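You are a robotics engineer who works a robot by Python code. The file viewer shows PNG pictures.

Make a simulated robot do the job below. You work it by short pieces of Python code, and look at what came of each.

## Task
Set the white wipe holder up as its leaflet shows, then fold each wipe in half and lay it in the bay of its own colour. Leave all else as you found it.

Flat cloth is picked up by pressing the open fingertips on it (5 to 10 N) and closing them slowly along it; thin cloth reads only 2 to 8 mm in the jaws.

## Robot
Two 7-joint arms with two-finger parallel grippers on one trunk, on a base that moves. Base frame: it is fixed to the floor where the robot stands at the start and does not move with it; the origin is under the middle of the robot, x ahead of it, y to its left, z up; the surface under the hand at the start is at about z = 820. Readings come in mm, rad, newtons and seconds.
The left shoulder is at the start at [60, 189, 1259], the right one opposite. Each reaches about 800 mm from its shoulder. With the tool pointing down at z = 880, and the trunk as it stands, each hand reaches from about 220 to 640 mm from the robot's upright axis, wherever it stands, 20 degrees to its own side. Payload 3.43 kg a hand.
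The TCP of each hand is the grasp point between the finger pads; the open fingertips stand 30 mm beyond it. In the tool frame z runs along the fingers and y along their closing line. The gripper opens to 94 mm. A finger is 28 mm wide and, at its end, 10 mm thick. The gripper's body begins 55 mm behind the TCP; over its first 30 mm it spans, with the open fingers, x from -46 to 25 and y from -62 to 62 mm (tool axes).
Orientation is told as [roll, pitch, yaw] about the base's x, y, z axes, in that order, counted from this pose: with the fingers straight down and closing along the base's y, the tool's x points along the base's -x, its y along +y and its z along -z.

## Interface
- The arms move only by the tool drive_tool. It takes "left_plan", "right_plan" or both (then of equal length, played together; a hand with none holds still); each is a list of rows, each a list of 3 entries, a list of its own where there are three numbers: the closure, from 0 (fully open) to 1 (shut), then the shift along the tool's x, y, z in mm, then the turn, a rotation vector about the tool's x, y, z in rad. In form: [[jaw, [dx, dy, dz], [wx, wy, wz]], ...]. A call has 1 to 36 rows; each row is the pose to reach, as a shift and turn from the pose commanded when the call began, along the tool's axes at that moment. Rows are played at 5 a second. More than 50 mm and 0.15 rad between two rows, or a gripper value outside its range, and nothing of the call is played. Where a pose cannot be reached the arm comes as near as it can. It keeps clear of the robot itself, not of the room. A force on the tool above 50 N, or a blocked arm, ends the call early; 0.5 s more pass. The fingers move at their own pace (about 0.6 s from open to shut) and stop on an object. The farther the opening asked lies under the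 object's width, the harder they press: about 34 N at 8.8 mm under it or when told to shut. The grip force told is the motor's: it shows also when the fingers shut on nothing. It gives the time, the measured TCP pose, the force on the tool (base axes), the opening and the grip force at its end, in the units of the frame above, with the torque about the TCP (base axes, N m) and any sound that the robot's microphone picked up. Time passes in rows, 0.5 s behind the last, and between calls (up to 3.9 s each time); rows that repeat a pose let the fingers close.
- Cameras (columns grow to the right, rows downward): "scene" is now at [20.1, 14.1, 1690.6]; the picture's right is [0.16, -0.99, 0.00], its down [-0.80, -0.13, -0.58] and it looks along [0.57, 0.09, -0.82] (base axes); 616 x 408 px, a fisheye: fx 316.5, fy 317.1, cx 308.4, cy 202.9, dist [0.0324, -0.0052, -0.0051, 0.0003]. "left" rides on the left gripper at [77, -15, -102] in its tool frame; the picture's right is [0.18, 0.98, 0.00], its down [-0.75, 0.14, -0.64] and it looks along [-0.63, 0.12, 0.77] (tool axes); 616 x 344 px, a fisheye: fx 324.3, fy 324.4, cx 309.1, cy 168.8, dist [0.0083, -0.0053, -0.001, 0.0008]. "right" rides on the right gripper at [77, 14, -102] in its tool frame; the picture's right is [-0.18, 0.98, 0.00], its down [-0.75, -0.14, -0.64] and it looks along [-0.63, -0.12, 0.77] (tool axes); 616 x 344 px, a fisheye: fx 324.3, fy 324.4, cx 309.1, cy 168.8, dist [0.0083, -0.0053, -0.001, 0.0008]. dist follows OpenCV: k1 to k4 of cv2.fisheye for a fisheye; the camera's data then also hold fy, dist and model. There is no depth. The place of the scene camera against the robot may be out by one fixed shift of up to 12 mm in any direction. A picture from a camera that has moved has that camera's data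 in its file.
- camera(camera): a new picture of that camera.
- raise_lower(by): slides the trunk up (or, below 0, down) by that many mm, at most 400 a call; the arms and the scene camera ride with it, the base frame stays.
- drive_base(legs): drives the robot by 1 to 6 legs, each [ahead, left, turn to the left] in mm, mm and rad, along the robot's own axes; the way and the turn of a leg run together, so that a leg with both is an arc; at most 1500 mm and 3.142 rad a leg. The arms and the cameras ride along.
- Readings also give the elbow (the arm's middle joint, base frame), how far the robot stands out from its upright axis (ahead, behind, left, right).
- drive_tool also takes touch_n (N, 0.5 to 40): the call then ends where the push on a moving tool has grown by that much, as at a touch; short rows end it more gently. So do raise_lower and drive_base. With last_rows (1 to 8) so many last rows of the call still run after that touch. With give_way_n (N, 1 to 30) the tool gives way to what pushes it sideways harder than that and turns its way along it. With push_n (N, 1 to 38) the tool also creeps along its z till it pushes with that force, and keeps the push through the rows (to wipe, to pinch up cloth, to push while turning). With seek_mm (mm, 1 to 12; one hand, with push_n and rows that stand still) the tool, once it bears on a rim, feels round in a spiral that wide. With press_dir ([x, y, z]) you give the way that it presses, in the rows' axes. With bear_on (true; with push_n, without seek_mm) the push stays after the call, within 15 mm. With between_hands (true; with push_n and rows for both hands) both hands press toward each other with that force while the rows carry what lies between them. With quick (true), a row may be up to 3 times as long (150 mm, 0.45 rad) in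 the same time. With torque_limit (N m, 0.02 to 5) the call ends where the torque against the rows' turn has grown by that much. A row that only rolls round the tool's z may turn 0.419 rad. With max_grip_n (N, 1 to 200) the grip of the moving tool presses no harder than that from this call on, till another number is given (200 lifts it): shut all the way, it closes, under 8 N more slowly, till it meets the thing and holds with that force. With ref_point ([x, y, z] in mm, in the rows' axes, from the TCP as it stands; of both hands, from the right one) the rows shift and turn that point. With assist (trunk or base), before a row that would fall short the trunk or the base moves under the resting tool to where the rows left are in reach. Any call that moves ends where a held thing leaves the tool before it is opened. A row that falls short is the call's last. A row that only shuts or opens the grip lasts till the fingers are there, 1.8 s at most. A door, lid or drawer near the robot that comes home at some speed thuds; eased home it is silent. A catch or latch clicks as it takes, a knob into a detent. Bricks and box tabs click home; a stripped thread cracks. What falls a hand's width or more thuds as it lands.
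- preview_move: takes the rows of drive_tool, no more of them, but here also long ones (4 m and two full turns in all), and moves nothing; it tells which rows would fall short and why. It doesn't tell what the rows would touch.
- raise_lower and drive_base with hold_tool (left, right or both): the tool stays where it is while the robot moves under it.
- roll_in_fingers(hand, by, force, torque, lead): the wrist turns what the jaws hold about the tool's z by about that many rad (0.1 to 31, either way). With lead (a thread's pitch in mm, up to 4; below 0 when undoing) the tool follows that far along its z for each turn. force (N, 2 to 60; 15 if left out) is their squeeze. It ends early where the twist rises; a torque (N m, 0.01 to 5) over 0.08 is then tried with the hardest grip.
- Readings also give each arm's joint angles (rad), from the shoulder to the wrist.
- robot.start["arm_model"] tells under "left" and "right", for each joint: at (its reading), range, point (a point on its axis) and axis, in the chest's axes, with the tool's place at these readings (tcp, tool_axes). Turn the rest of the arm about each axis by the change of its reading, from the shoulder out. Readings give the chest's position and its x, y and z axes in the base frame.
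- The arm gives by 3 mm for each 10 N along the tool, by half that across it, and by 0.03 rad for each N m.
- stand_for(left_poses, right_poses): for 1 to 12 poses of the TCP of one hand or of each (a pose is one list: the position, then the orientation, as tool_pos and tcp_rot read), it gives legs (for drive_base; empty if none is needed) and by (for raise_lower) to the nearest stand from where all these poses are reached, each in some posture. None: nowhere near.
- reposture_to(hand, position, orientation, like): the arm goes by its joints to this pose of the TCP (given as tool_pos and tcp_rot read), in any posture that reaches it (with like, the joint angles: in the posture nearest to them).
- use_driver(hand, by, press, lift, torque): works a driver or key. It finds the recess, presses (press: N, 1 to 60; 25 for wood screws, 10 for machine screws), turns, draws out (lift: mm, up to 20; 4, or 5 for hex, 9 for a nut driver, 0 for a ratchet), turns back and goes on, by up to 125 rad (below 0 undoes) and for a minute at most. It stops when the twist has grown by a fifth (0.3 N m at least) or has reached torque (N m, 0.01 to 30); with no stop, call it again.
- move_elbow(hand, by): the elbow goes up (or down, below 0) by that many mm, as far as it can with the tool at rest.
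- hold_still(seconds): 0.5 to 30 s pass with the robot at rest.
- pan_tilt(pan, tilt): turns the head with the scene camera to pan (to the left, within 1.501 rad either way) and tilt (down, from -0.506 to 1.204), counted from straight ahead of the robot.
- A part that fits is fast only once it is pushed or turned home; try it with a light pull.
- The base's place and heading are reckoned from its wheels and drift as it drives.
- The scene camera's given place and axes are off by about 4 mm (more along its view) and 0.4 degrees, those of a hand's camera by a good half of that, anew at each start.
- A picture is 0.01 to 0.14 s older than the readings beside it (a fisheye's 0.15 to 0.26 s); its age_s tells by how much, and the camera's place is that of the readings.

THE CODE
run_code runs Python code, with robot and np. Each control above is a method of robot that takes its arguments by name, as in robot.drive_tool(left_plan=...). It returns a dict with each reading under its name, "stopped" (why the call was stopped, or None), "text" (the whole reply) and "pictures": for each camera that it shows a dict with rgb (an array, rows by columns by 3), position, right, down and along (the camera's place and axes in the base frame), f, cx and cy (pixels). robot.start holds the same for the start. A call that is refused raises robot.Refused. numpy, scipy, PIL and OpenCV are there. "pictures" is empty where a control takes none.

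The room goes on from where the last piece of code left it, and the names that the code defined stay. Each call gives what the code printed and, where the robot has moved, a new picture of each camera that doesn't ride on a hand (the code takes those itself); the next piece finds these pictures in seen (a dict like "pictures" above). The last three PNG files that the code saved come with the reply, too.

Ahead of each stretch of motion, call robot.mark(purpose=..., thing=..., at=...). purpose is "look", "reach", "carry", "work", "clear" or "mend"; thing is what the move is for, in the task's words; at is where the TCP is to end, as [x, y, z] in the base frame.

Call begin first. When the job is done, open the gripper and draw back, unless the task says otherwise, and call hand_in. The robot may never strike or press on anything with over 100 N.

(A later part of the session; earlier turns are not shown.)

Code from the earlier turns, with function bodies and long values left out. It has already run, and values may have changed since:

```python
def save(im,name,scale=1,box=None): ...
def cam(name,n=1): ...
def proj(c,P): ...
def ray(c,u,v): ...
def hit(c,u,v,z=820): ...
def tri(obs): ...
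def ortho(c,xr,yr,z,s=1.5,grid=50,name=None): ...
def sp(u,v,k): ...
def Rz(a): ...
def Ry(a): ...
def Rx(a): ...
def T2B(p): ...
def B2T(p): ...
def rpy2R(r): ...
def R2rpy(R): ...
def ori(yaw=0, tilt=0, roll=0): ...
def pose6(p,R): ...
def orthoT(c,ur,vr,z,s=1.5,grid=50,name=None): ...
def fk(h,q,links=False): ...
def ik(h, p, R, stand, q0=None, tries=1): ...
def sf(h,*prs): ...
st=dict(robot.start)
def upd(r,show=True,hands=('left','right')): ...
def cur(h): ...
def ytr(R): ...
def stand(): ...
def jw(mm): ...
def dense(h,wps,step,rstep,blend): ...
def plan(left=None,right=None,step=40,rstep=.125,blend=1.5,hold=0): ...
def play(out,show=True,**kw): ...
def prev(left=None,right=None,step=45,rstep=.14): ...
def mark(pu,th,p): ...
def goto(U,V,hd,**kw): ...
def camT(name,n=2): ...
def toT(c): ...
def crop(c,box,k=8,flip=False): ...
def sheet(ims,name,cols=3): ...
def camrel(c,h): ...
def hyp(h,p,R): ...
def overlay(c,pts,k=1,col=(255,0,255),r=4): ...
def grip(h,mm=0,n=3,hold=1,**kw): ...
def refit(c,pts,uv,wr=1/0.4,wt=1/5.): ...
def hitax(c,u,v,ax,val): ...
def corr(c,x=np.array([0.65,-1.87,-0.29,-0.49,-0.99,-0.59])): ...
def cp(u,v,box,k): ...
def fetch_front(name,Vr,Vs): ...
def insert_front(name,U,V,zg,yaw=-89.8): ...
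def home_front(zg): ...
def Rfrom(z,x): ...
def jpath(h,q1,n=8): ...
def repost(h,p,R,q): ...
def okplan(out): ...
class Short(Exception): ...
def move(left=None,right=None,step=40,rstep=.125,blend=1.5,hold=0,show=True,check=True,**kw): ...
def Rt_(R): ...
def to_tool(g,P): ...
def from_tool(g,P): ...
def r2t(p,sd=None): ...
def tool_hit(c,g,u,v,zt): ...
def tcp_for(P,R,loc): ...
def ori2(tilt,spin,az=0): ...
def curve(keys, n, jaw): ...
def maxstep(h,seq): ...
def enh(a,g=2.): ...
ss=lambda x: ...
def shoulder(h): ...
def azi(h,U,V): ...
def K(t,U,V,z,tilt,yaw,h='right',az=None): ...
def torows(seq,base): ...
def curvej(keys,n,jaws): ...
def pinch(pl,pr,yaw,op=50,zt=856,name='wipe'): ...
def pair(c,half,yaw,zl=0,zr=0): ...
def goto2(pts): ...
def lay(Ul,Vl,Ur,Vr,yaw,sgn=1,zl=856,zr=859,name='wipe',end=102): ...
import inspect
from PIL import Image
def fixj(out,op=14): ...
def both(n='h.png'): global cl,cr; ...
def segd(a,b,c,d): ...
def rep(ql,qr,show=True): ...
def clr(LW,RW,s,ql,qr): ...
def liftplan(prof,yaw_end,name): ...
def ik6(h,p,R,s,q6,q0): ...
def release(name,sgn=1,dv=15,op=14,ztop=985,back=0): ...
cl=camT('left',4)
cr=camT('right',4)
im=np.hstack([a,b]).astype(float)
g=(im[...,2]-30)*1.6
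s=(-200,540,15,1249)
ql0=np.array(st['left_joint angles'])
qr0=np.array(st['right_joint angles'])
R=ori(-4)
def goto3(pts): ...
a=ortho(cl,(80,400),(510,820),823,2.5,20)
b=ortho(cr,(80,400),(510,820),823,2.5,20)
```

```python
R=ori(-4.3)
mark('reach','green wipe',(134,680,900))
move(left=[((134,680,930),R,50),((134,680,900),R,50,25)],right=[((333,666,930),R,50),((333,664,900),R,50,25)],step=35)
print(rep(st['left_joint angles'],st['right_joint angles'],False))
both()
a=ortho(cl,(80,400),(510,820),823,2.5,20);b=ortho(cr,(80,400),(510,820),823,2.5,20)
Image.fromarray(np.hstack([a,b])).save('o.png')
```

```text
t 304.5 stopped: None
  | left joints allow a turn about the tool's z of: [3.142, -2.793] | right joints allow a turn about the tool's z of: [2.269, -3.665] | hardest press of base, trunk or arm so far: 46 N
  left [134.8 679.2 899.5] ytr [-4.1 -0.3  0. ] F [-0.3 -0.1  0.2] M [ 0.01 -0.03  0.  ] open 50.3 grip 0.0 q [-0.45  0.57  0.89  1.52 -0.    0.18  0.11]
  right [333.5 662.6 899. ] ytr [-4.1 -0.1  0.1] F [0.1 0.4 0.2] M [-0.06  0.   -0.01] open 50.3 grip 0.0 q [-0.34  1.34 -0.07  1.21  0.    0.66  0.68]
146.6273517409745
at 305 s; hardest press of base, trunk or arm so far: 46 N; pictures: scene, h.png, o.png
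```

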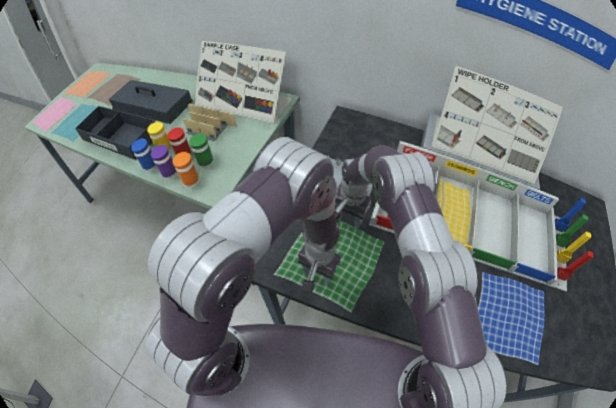

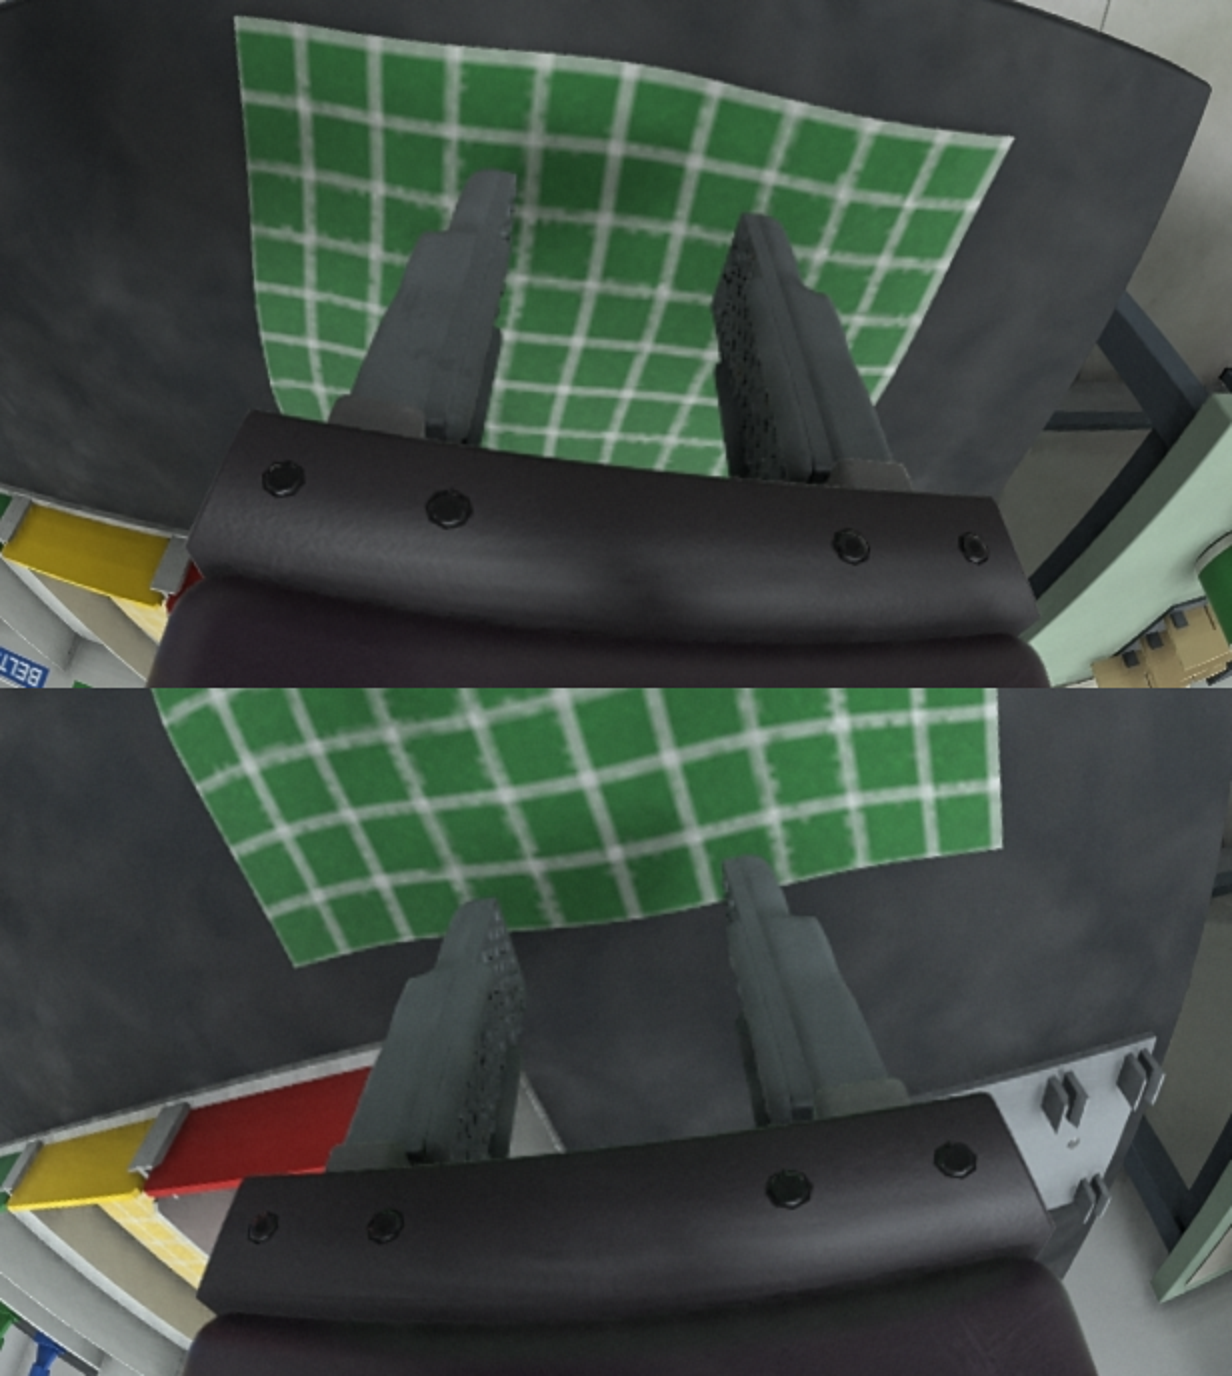

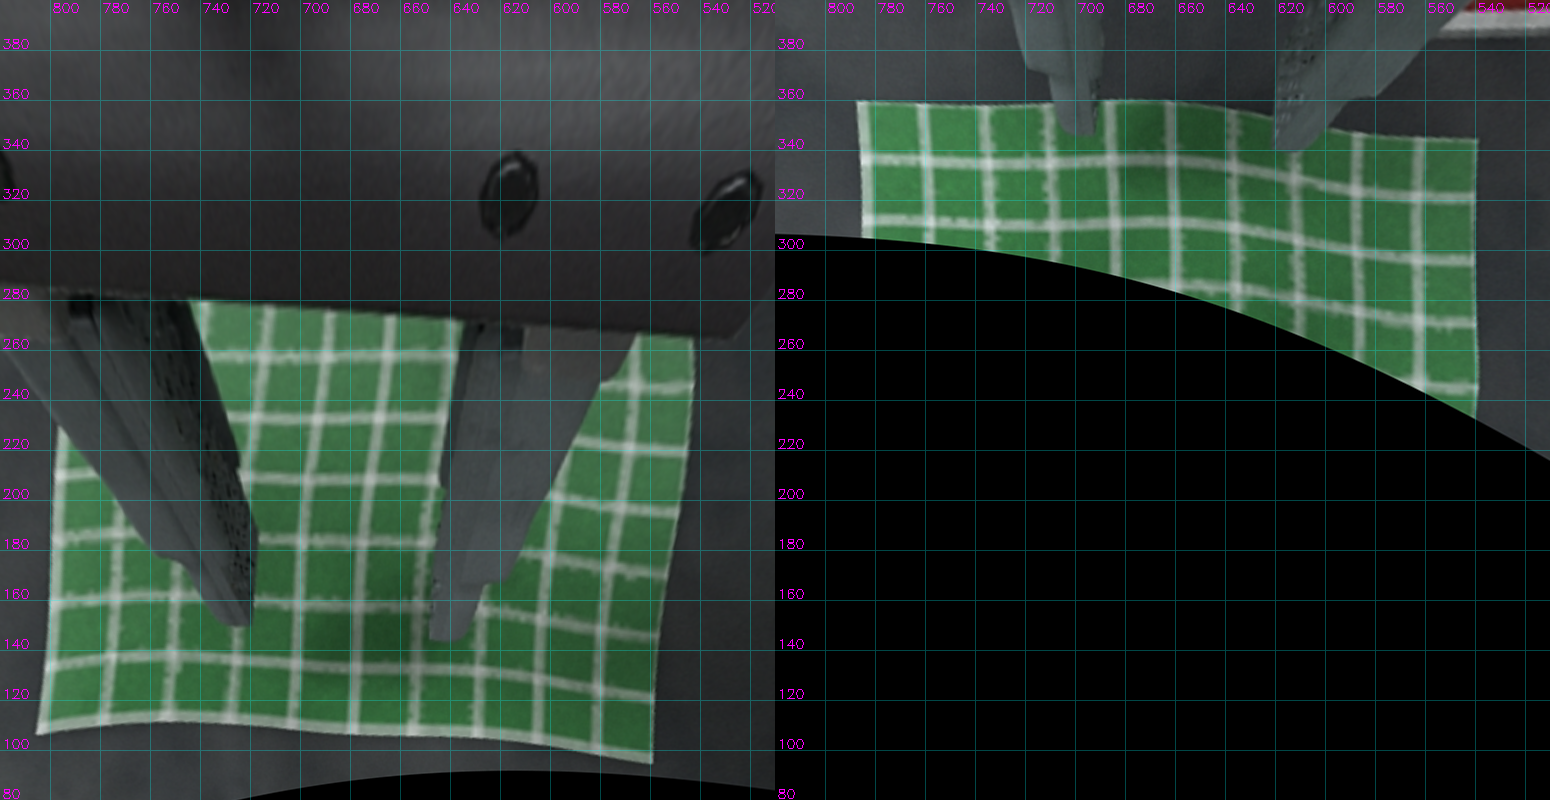

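```python
r=pinch((133.5,680.2),(333,663.2),-4.5,name='green wipe')
print(rep(st['left_joint angles'],st['right_joint angles'],False))
both()
```

```text
t 305.7 stopped: None
  | left joints allow a turn about the tool's z of: [5.934, -2.793] | right joints allow a turn about the tool's z of: [2.269, -3.665] | hardest press of base, trunk or arm so far: 46 N
  left [134.3 679.8 856.4] ytr [-4.6  0.1  0.2] F [-0.3 -0.3  0.1] M [ 0.04 -0.03  0.01] open 50.3 grip 0.1 q [-0.45  0.71  0.91  1.41 -0.05  0.11  0.14]
  right [333.4 663.5 856.1] ytr [-4.6 -0.1  0.1] F [0.3 0.3 0.4] M [-0.05  0.03  0.  ] open 50.3 grip 0.1 q [-0.34  1.46 -0.06  1.1   0.    0.64  0.69]
t 312.1 stopped: None
  | left joints allow a turn about the tool's z of: [5.934, -2.793] | right joints allow a turn about the tool's z of: [2.269, -3.665] | hardest press of base, trunk or arm so far: 46 N
  left [134.  679.8 850. ] ytr [-4.6  0.3 -0. ] F [-0.7 -1.3  7.5] M [0.02 0.08 0.01] open 2.2 grip 33.8 q [-0.44  0.74  0.89  1.41 -0.    0.1   0.1 ]
  right [333.7 664.4 853.1] ytr [-4.6  0.1 -0. ] F [0.3 0.1 6.7] M [-0.03 -0.05 -0.01] open 2.2 grip 34.1 q [-0.34  1.48 -0.06  1.08 -0.    0.65  0.69]
139.69930167134603
at 312 s; hardest press of base, trunk or arm so far: 46 N; pictures: scene, h.png
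```

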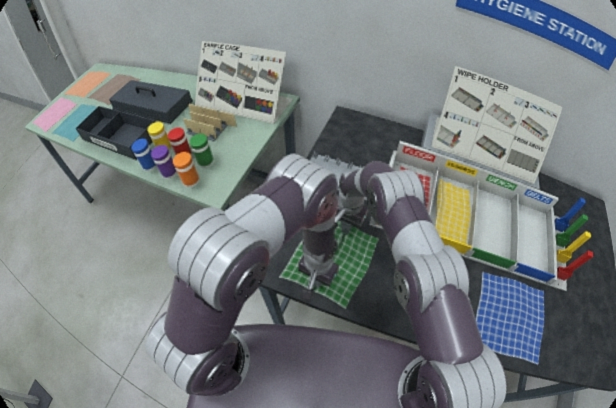

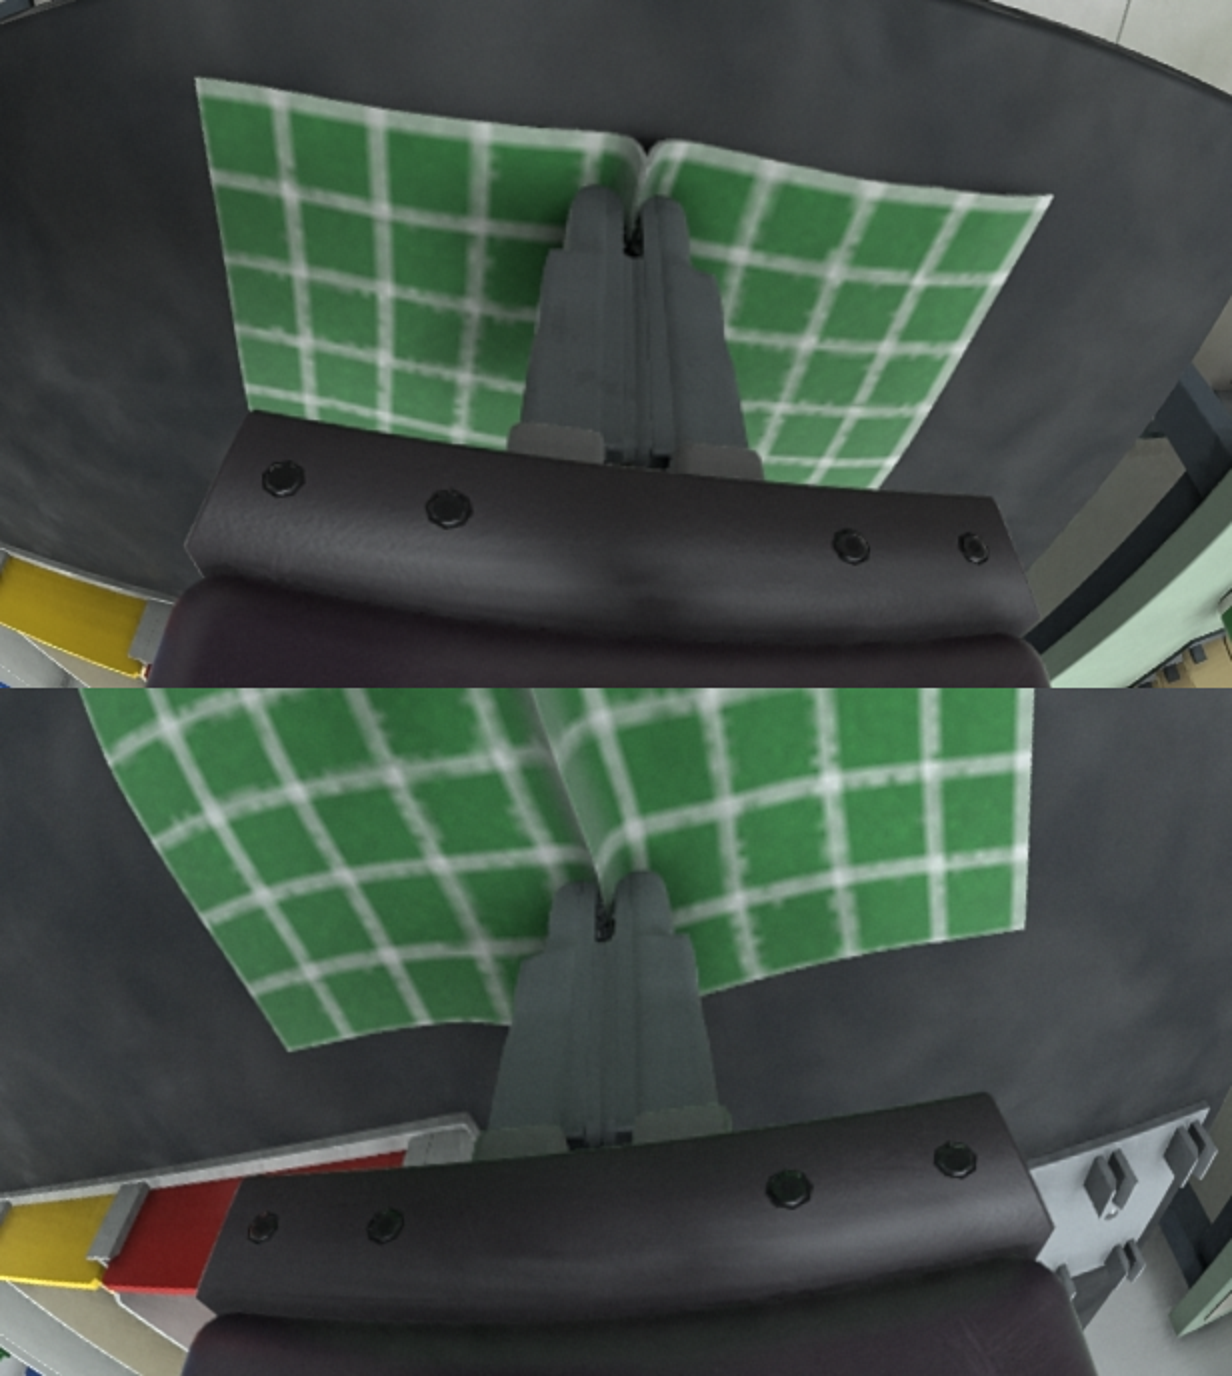

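```python
def liftto(near,relyaw,z=1029,name='wipe'):
    pl,_=cur('left');pr,_=cur('right');L=np.linalg.norm((pr-pl)[:2])-1.0;s=stand()
    c0=(pl+pr)/2;y0=np.degrees(np.arctan2(pr[1]-pl[1],pr[0]-pl[0]));y1=s[2]+relyaw
    n1=np.r_[s[:2],0]+Rz(np.radians(s[2]))@np.r_[near,0]
    c1=n1+L/2*np.array([np.cos(np.radians(y1)),np.sin(np.radians(y1)),0]);c1[2]=z
    LW=[];RW=[]
    for fz,f,v in[(.1,0,8),(.3,.1,16),(.62,.42,24),(.88,.8,24),(1,1,18)]:
        c=c0+(c1-c0)*[f,f,fz]
        (a,Ra),(b,Rb)=pair(c,L/2,y0+(y1-y0)*f,-1.5,1.5);LW.append((a,Ra,0,v));RW.append((b,Rb,0,v))
    mark('work',name,LW[-1][0])
    out=plan(LW,RW,blend=1.2)
    if not okplan(out): raise Short()
    return play(out)
r=liftto((344,-40),-4.5,name='green wipe')
print(rep(st['left_joint angles'],st['right_joint angles'],False))
both()
```

```text
t 315.3 stopped: None
  | left joints allow a turn about the tool's z of: [3.491, -2.269] | right joints allow a turn about the tool's z of: [2.618, -3.316] | hardest press of base, trunk or arm so far: 46 N
  left [ 149.3  590.8 1025.9] ytr [11.  -0.   0.2] F [ 0.9 -0.1  0. ] M [ 0.06 -0.05 -0.05] open 2.2 grip 34.0 q [-0.68  0.33  0.7   1.61 -0.01  0.5   0.61]
  right [ 344.   627.9 1027. ] ytr [10.9 -0.4  0. ] F [-1.1  0.3  0. ] M [-0.08  0.04 -0.04] open 2.2 grip 33.9 q [-0.27  1.01 -0.07  1.4   0.    0.8   0.34]
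126.64675616279587
at 316 s; hardest press of base, trunk or arm so far: 46 N; pictures: scene, h.png
```

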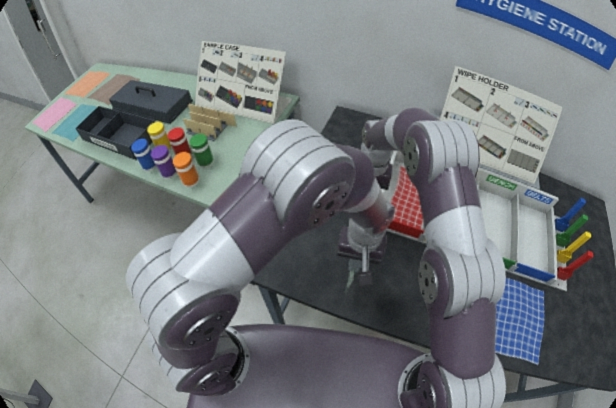

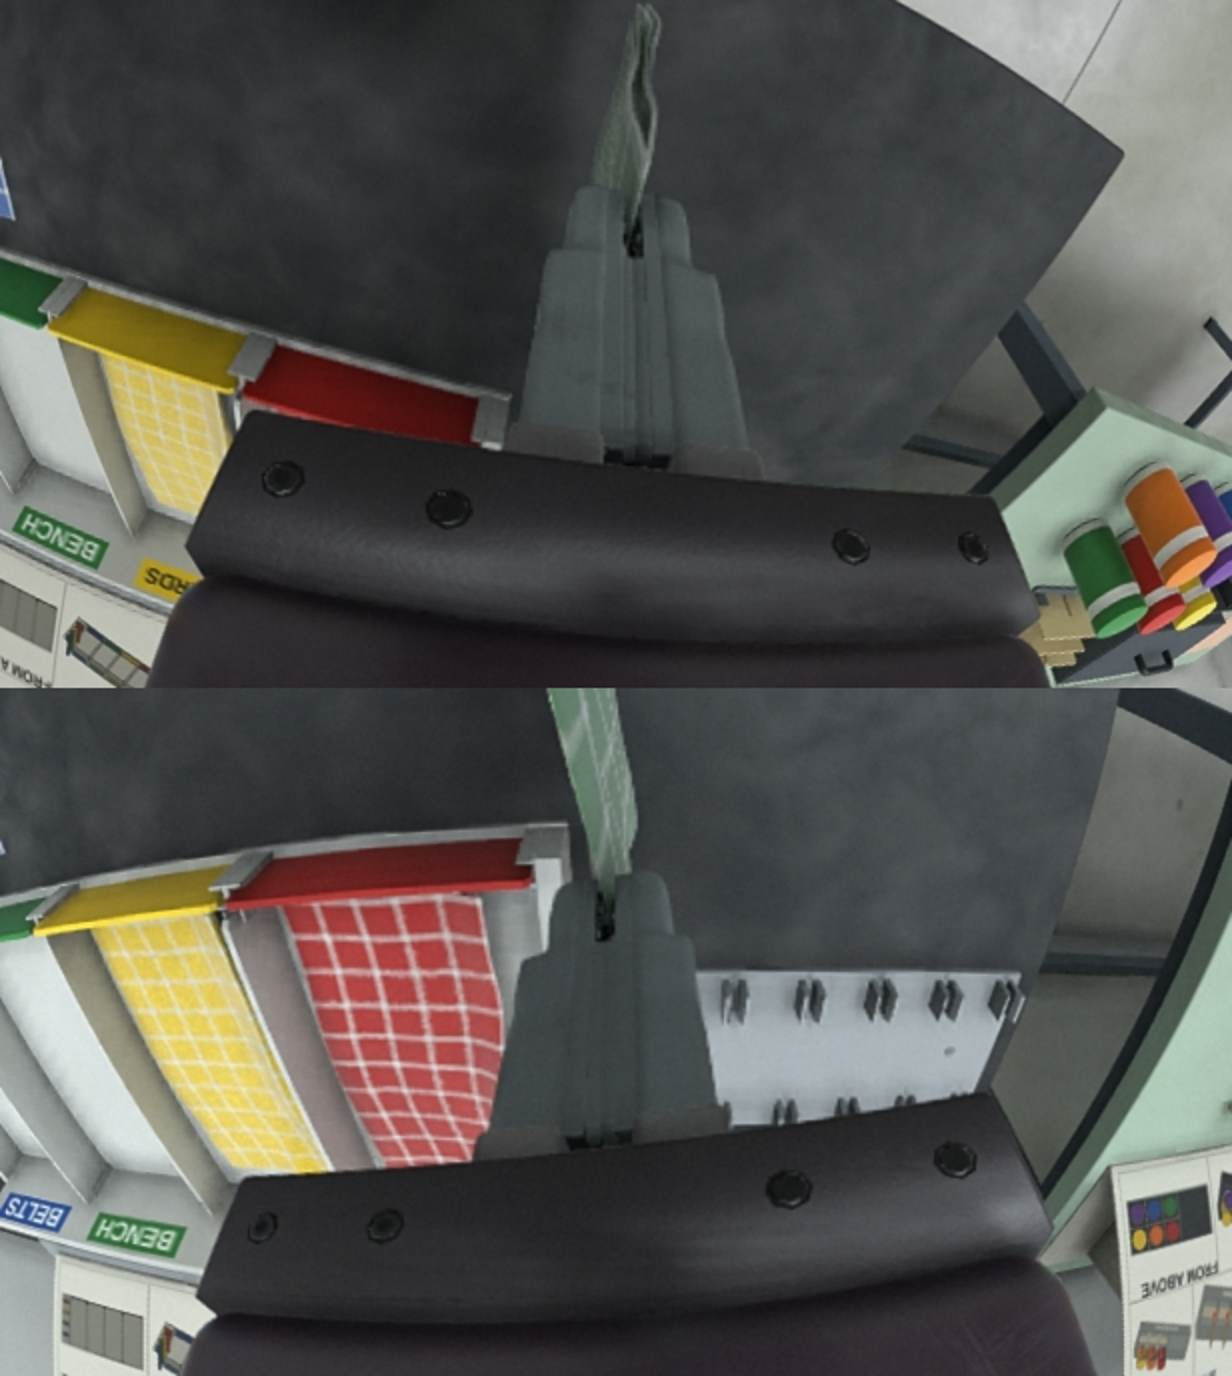

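```python
mark('carry','green wipe',(450,117,1026))
goto3([(101,124,6)])
both()
a=ortho(cl,(380,730),(-90,300),870,2.0,20);b=ortho(cr,(380,730),(-90,300),870,2.0,20)
a2=ortho(cl,(380,730),(-90,300),826,2.0,20);b2=ortho(cr,(380,730),(-90,300),826,2.0,20)
Image.fromarray(np.vstack([np.hstack([a,b]),np.hstack([a2,b2])])).save('o.png')
```

```text
t 319.5 stopped: None
  | hardest press of base, trunk or arm so far: 46 N
  left [ 447.4  125.3 1025.2] ytr [ 2.2 -0.   0.2] F [ 1.2 -0.3 -0.2] M [ 0.06 -0.06  0.01] open 2.2 grip 33.9 q [-0.68  0.33  0.7   1.61 -0.01  0.5   0.61]
  right [ 645.9  131.9 1026.7] ytr [ 2.2 -0.4  0.1] F [-1.3  0.1  0. ] M [-0.05  0.06  0.01] open 2.2 grip 33.4 q [-0.27  1.01 -0.07  1.4   0.    0.8   0.34]
stand [  99.6  128.7    6.6 1248.1]
at 321 s; hardest press of base, trunk or arm so far: 46 N; pictures: scene, h.png, o.png
```

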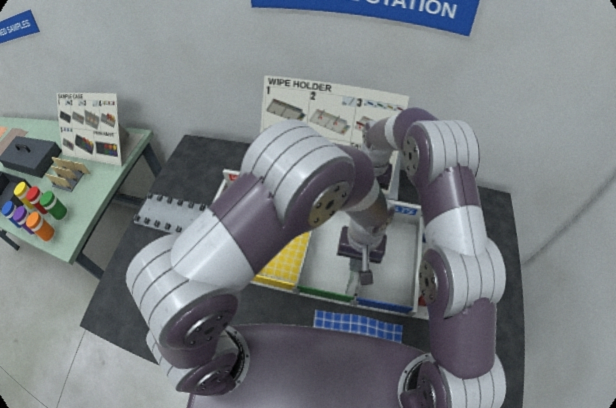

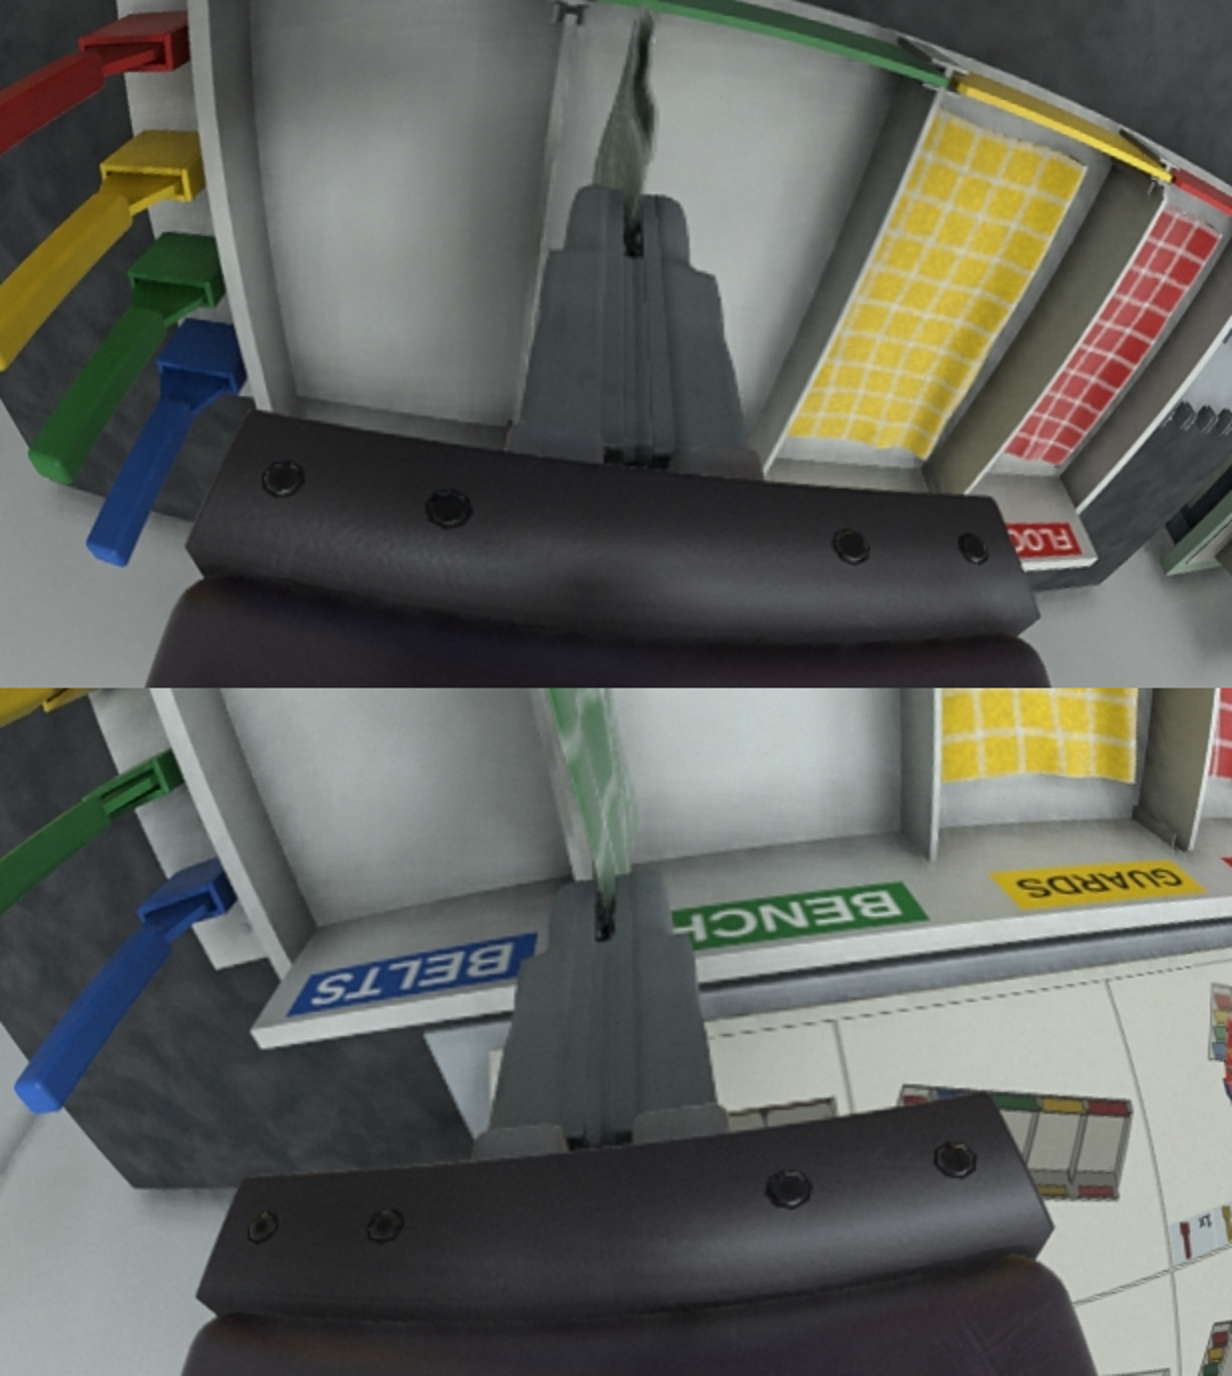

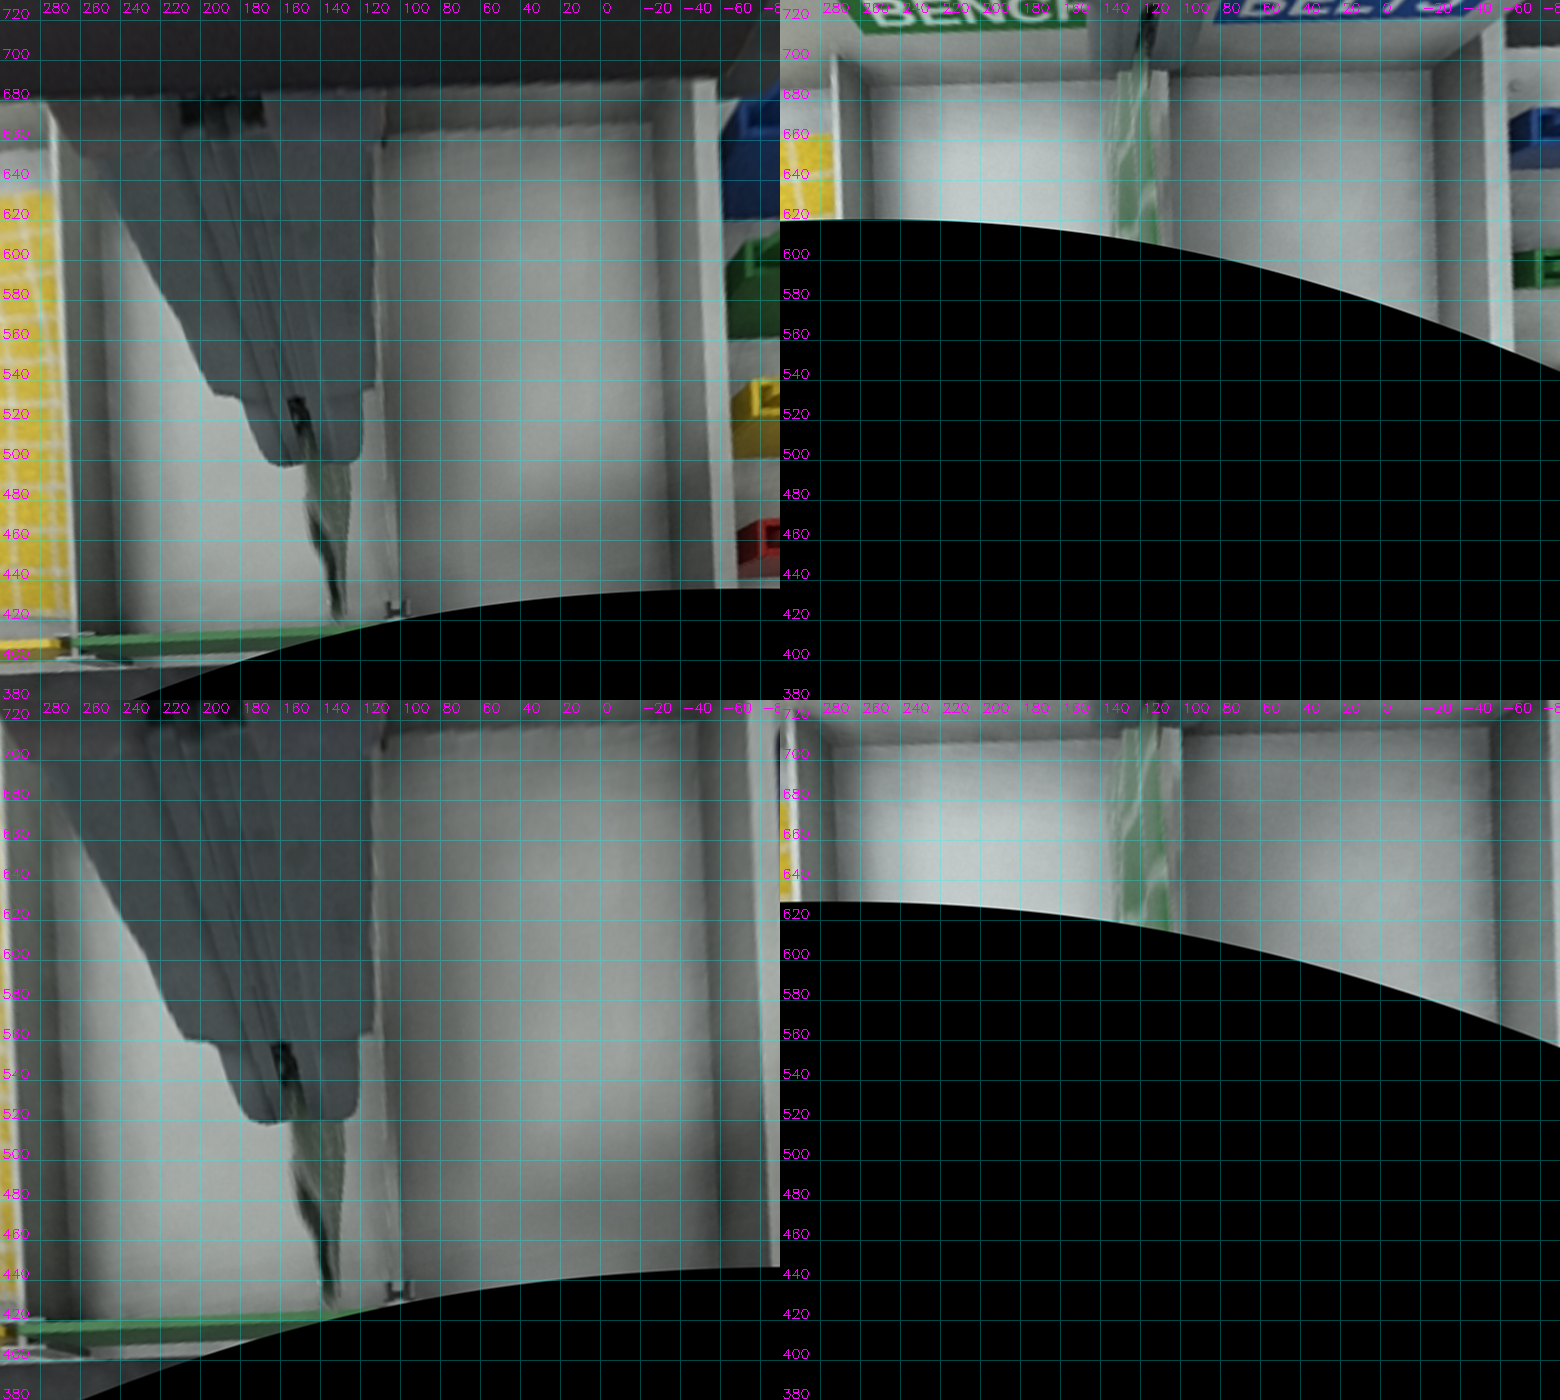

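```python
def laywp(Ul,Vl,Ur,Vr,yaw,sgn=1,zl=856,zr=859,end=101):
    prof=[(0,140,25),(0,108,16),(14,97,12),(35,80,12),(60,56,12),(85,28,12),(end,8,10)]
    R=ori(yaw);s=np.sin(np.radians(yaw))
    return [((Ul-sgn*x*s,Vl+sgn*x,zl+h),R,0,v) for x,h,v in prof],[((Ur-sgn*x*s,Vr+sgn*x,zr+h),R,0,v) for x,h,v in prof]
LW,RW=laywp(464.5,118.5,662.2,125.5,2.1)
ext=lambda W:[(np.array(W[-1][0])+[0,15,5],W[-1][1],0,20),(np.array(W[-1][0])+[0,15,55],W[-1][1],0,30),(np.array(W[-1][0])+[0,-10,120],W[-1][1],0,35)]
o2=plan(LW+ext(LW),RW+ext(RW),blend=1.2);print(len(o2['left']),okplan(o2))
s=stand();ql0=np.array(st['left_joint angles']);qr0=np.array(st['right_joint angles'])
for k in (1,3,6):
  for q6l in (.05,.15,.25,.35):
    e1,ql=ik6('left',LW[k][0],LW[k][1],s,q6l,ql0);row=[]
    for q6r in (.7,.8,.9):
        e2,qr=ik6('right',RW[k][0],RW[k][1],s,q6r,qr0);row.append(round(rep(ql,qr,False)) if max(e1,e2)<2 else None)
    print(k,q6l,row)
```

```text
22 True
1 0.05 [None, None, None]
1 0.15 [None, None, None]
1 0.25 [None, None, None]
1 0.35 [None, 105, 98]
3 0.05 [None, None, None]
3 0.15 [None, None, None]
3 0.25 [None, 104, 99]
3 0.35 [None, 115, 108]
6 0.05 [None, None, 98]
6 0.15 [None, None, 108]
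6 0.25 [None, None, 116]
6 0.35 [None, None, 125]
at 321 s; hardest press of base, trunk or arm so far: 46 N; pictures: scene
```

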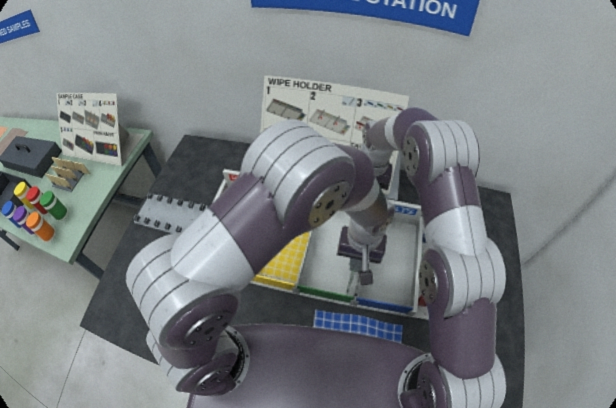

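```python
r=lay(464.5,118.5,662.2,125.5,2.1,name='green wipe',end=101)
print(rep(st['left_joint angles'],st['right_joint angles'],False))
both()
```

```text
t 325.6 stopped: None
  | left joints allow a turn about the tool's z of: [3.316, -2.618] | right joints allow a turn about the tool's z of: [2.443, -3.491] | hardest press of base, trunk or arm so far: 46 N
  left [460.3 220.  864.1] ytr [ 2.2 -0.  -0.3] F [0.  0.  1.1] M [ 0.06 -0.02  0.02] open 2.2 grip 34.2 q [-0.42  0.72  0.85  1.42  0.02  0.14  0.32]
  right [657.9 227.4 867.3] ytr [2.2 0.2 0. ] F [0.3 0.4 1.4] M [-0.07  0.04  0.  ] open 2.2 grip 33.3 q [-0.42  1.63 -0.13  0.74 -0.    0.89  0.5 ]
108.58983404839678
at 326 s; hardest press of base, trunk or arm so far: 46 N; pictures: scene, h.png
```

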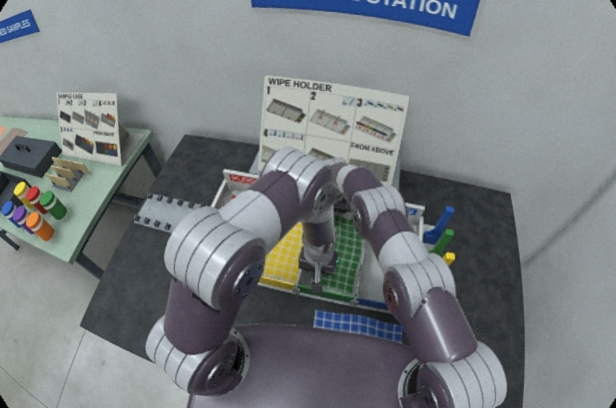

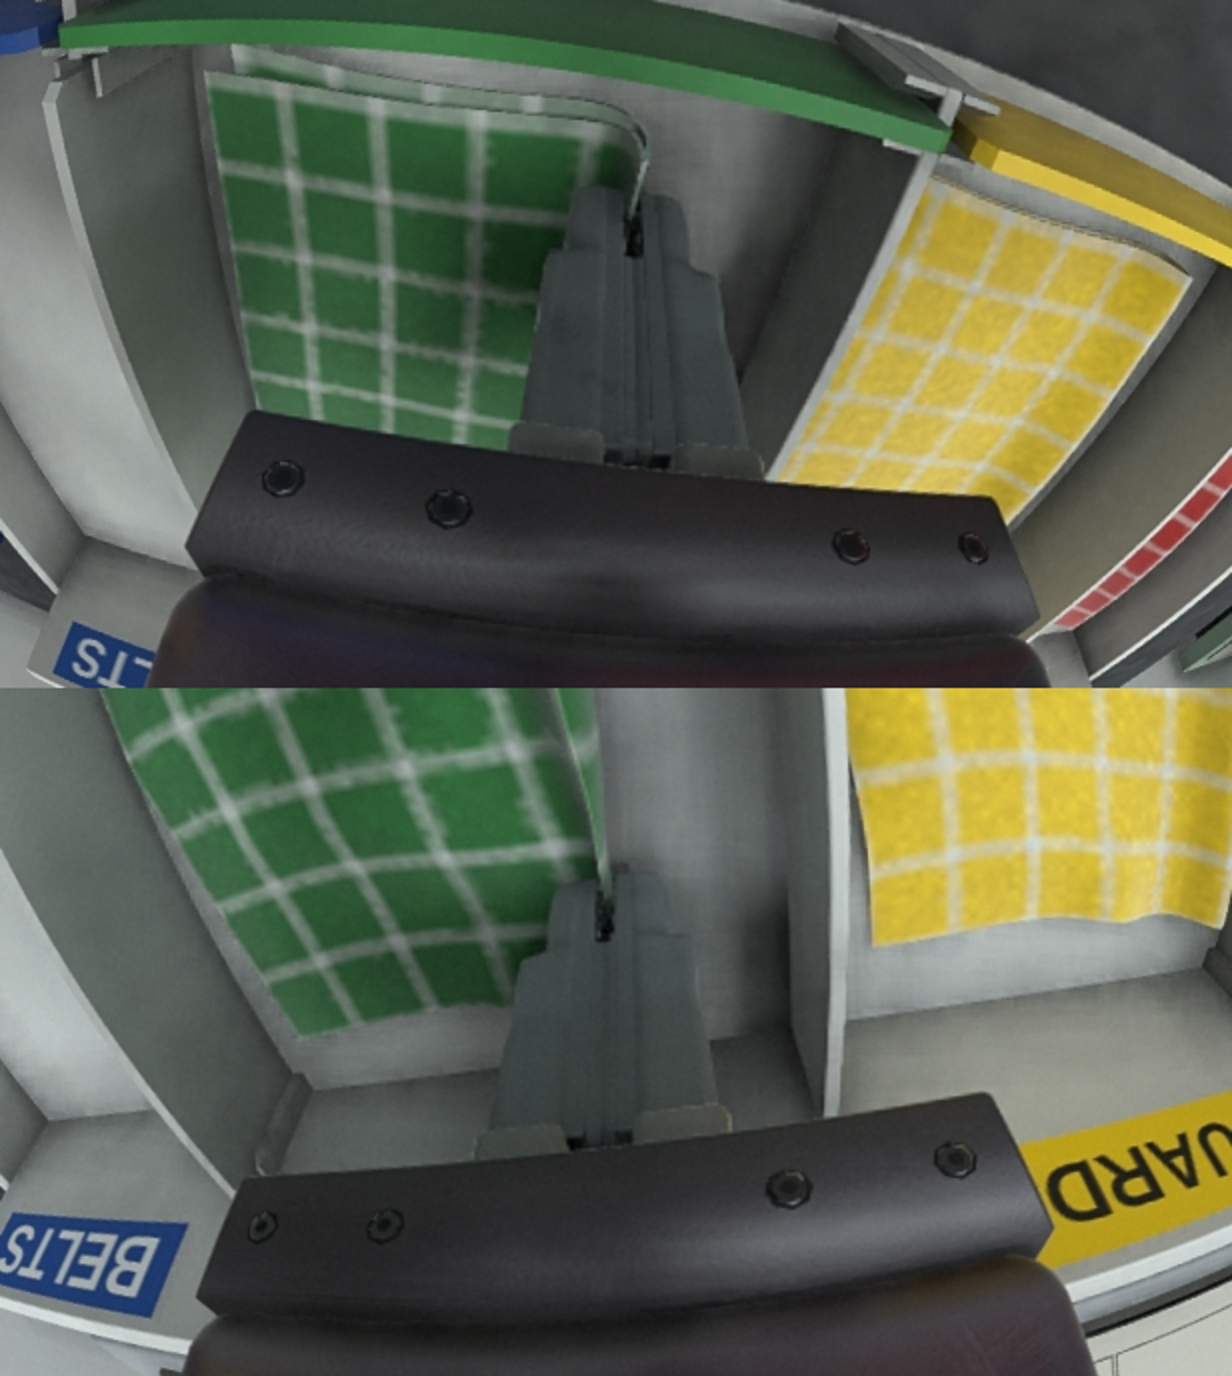

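```python
out=release('green wipe',dv=13,back=30)
if okplan(out):
    r=play(out);both()
    print(rep(st['left_joint angles'],st['right_joint angles'],False))
    a=ortho(cl,(380,730),(60,450),828,2.0,20);b=ortho(cr,(380,730),(60,450),828,2.0,20)
    Image.fromarray(np.hstack([a,b])).save('o.png')
    cs=camT('scene');ortho(cs,(280,440),(-150,250),823,2.5,20,'o2.png')
```

```text
t 328.9 stopped: None
  | left joints allow a turn about the tool's z of: [3.316, -2.618] | right joints allow a turn about the tool's z of: [2.443, -3.491] | hardest press of base, trunk or arm so far: 46 N
  left [460.1 202.1 984.8] ytr [ 2.1  0.3 -0.2] F [-0.5 -0.5 -0.3] M [ 0.08 -0.07  0.  ] open 50.0 grip 0.0 q [-0.47  0.37  0.76  1.66  0.    0.35  0.39]
  right [658.9 210.7 984.9] ytr [2.2 0.2 0.2] F [-0.1  0.6  0.1] M [-0.09 -0.    0.  ] open 50.3 grip 0.3 q [-0.39  1.25 -0.09  1.07  0.    0.9   0.47]
121.80062358422614
at 329 s; hardest press of base, trunk or arm so far: 46 N; pictures: scene, h.png, o.png, o2.png
```

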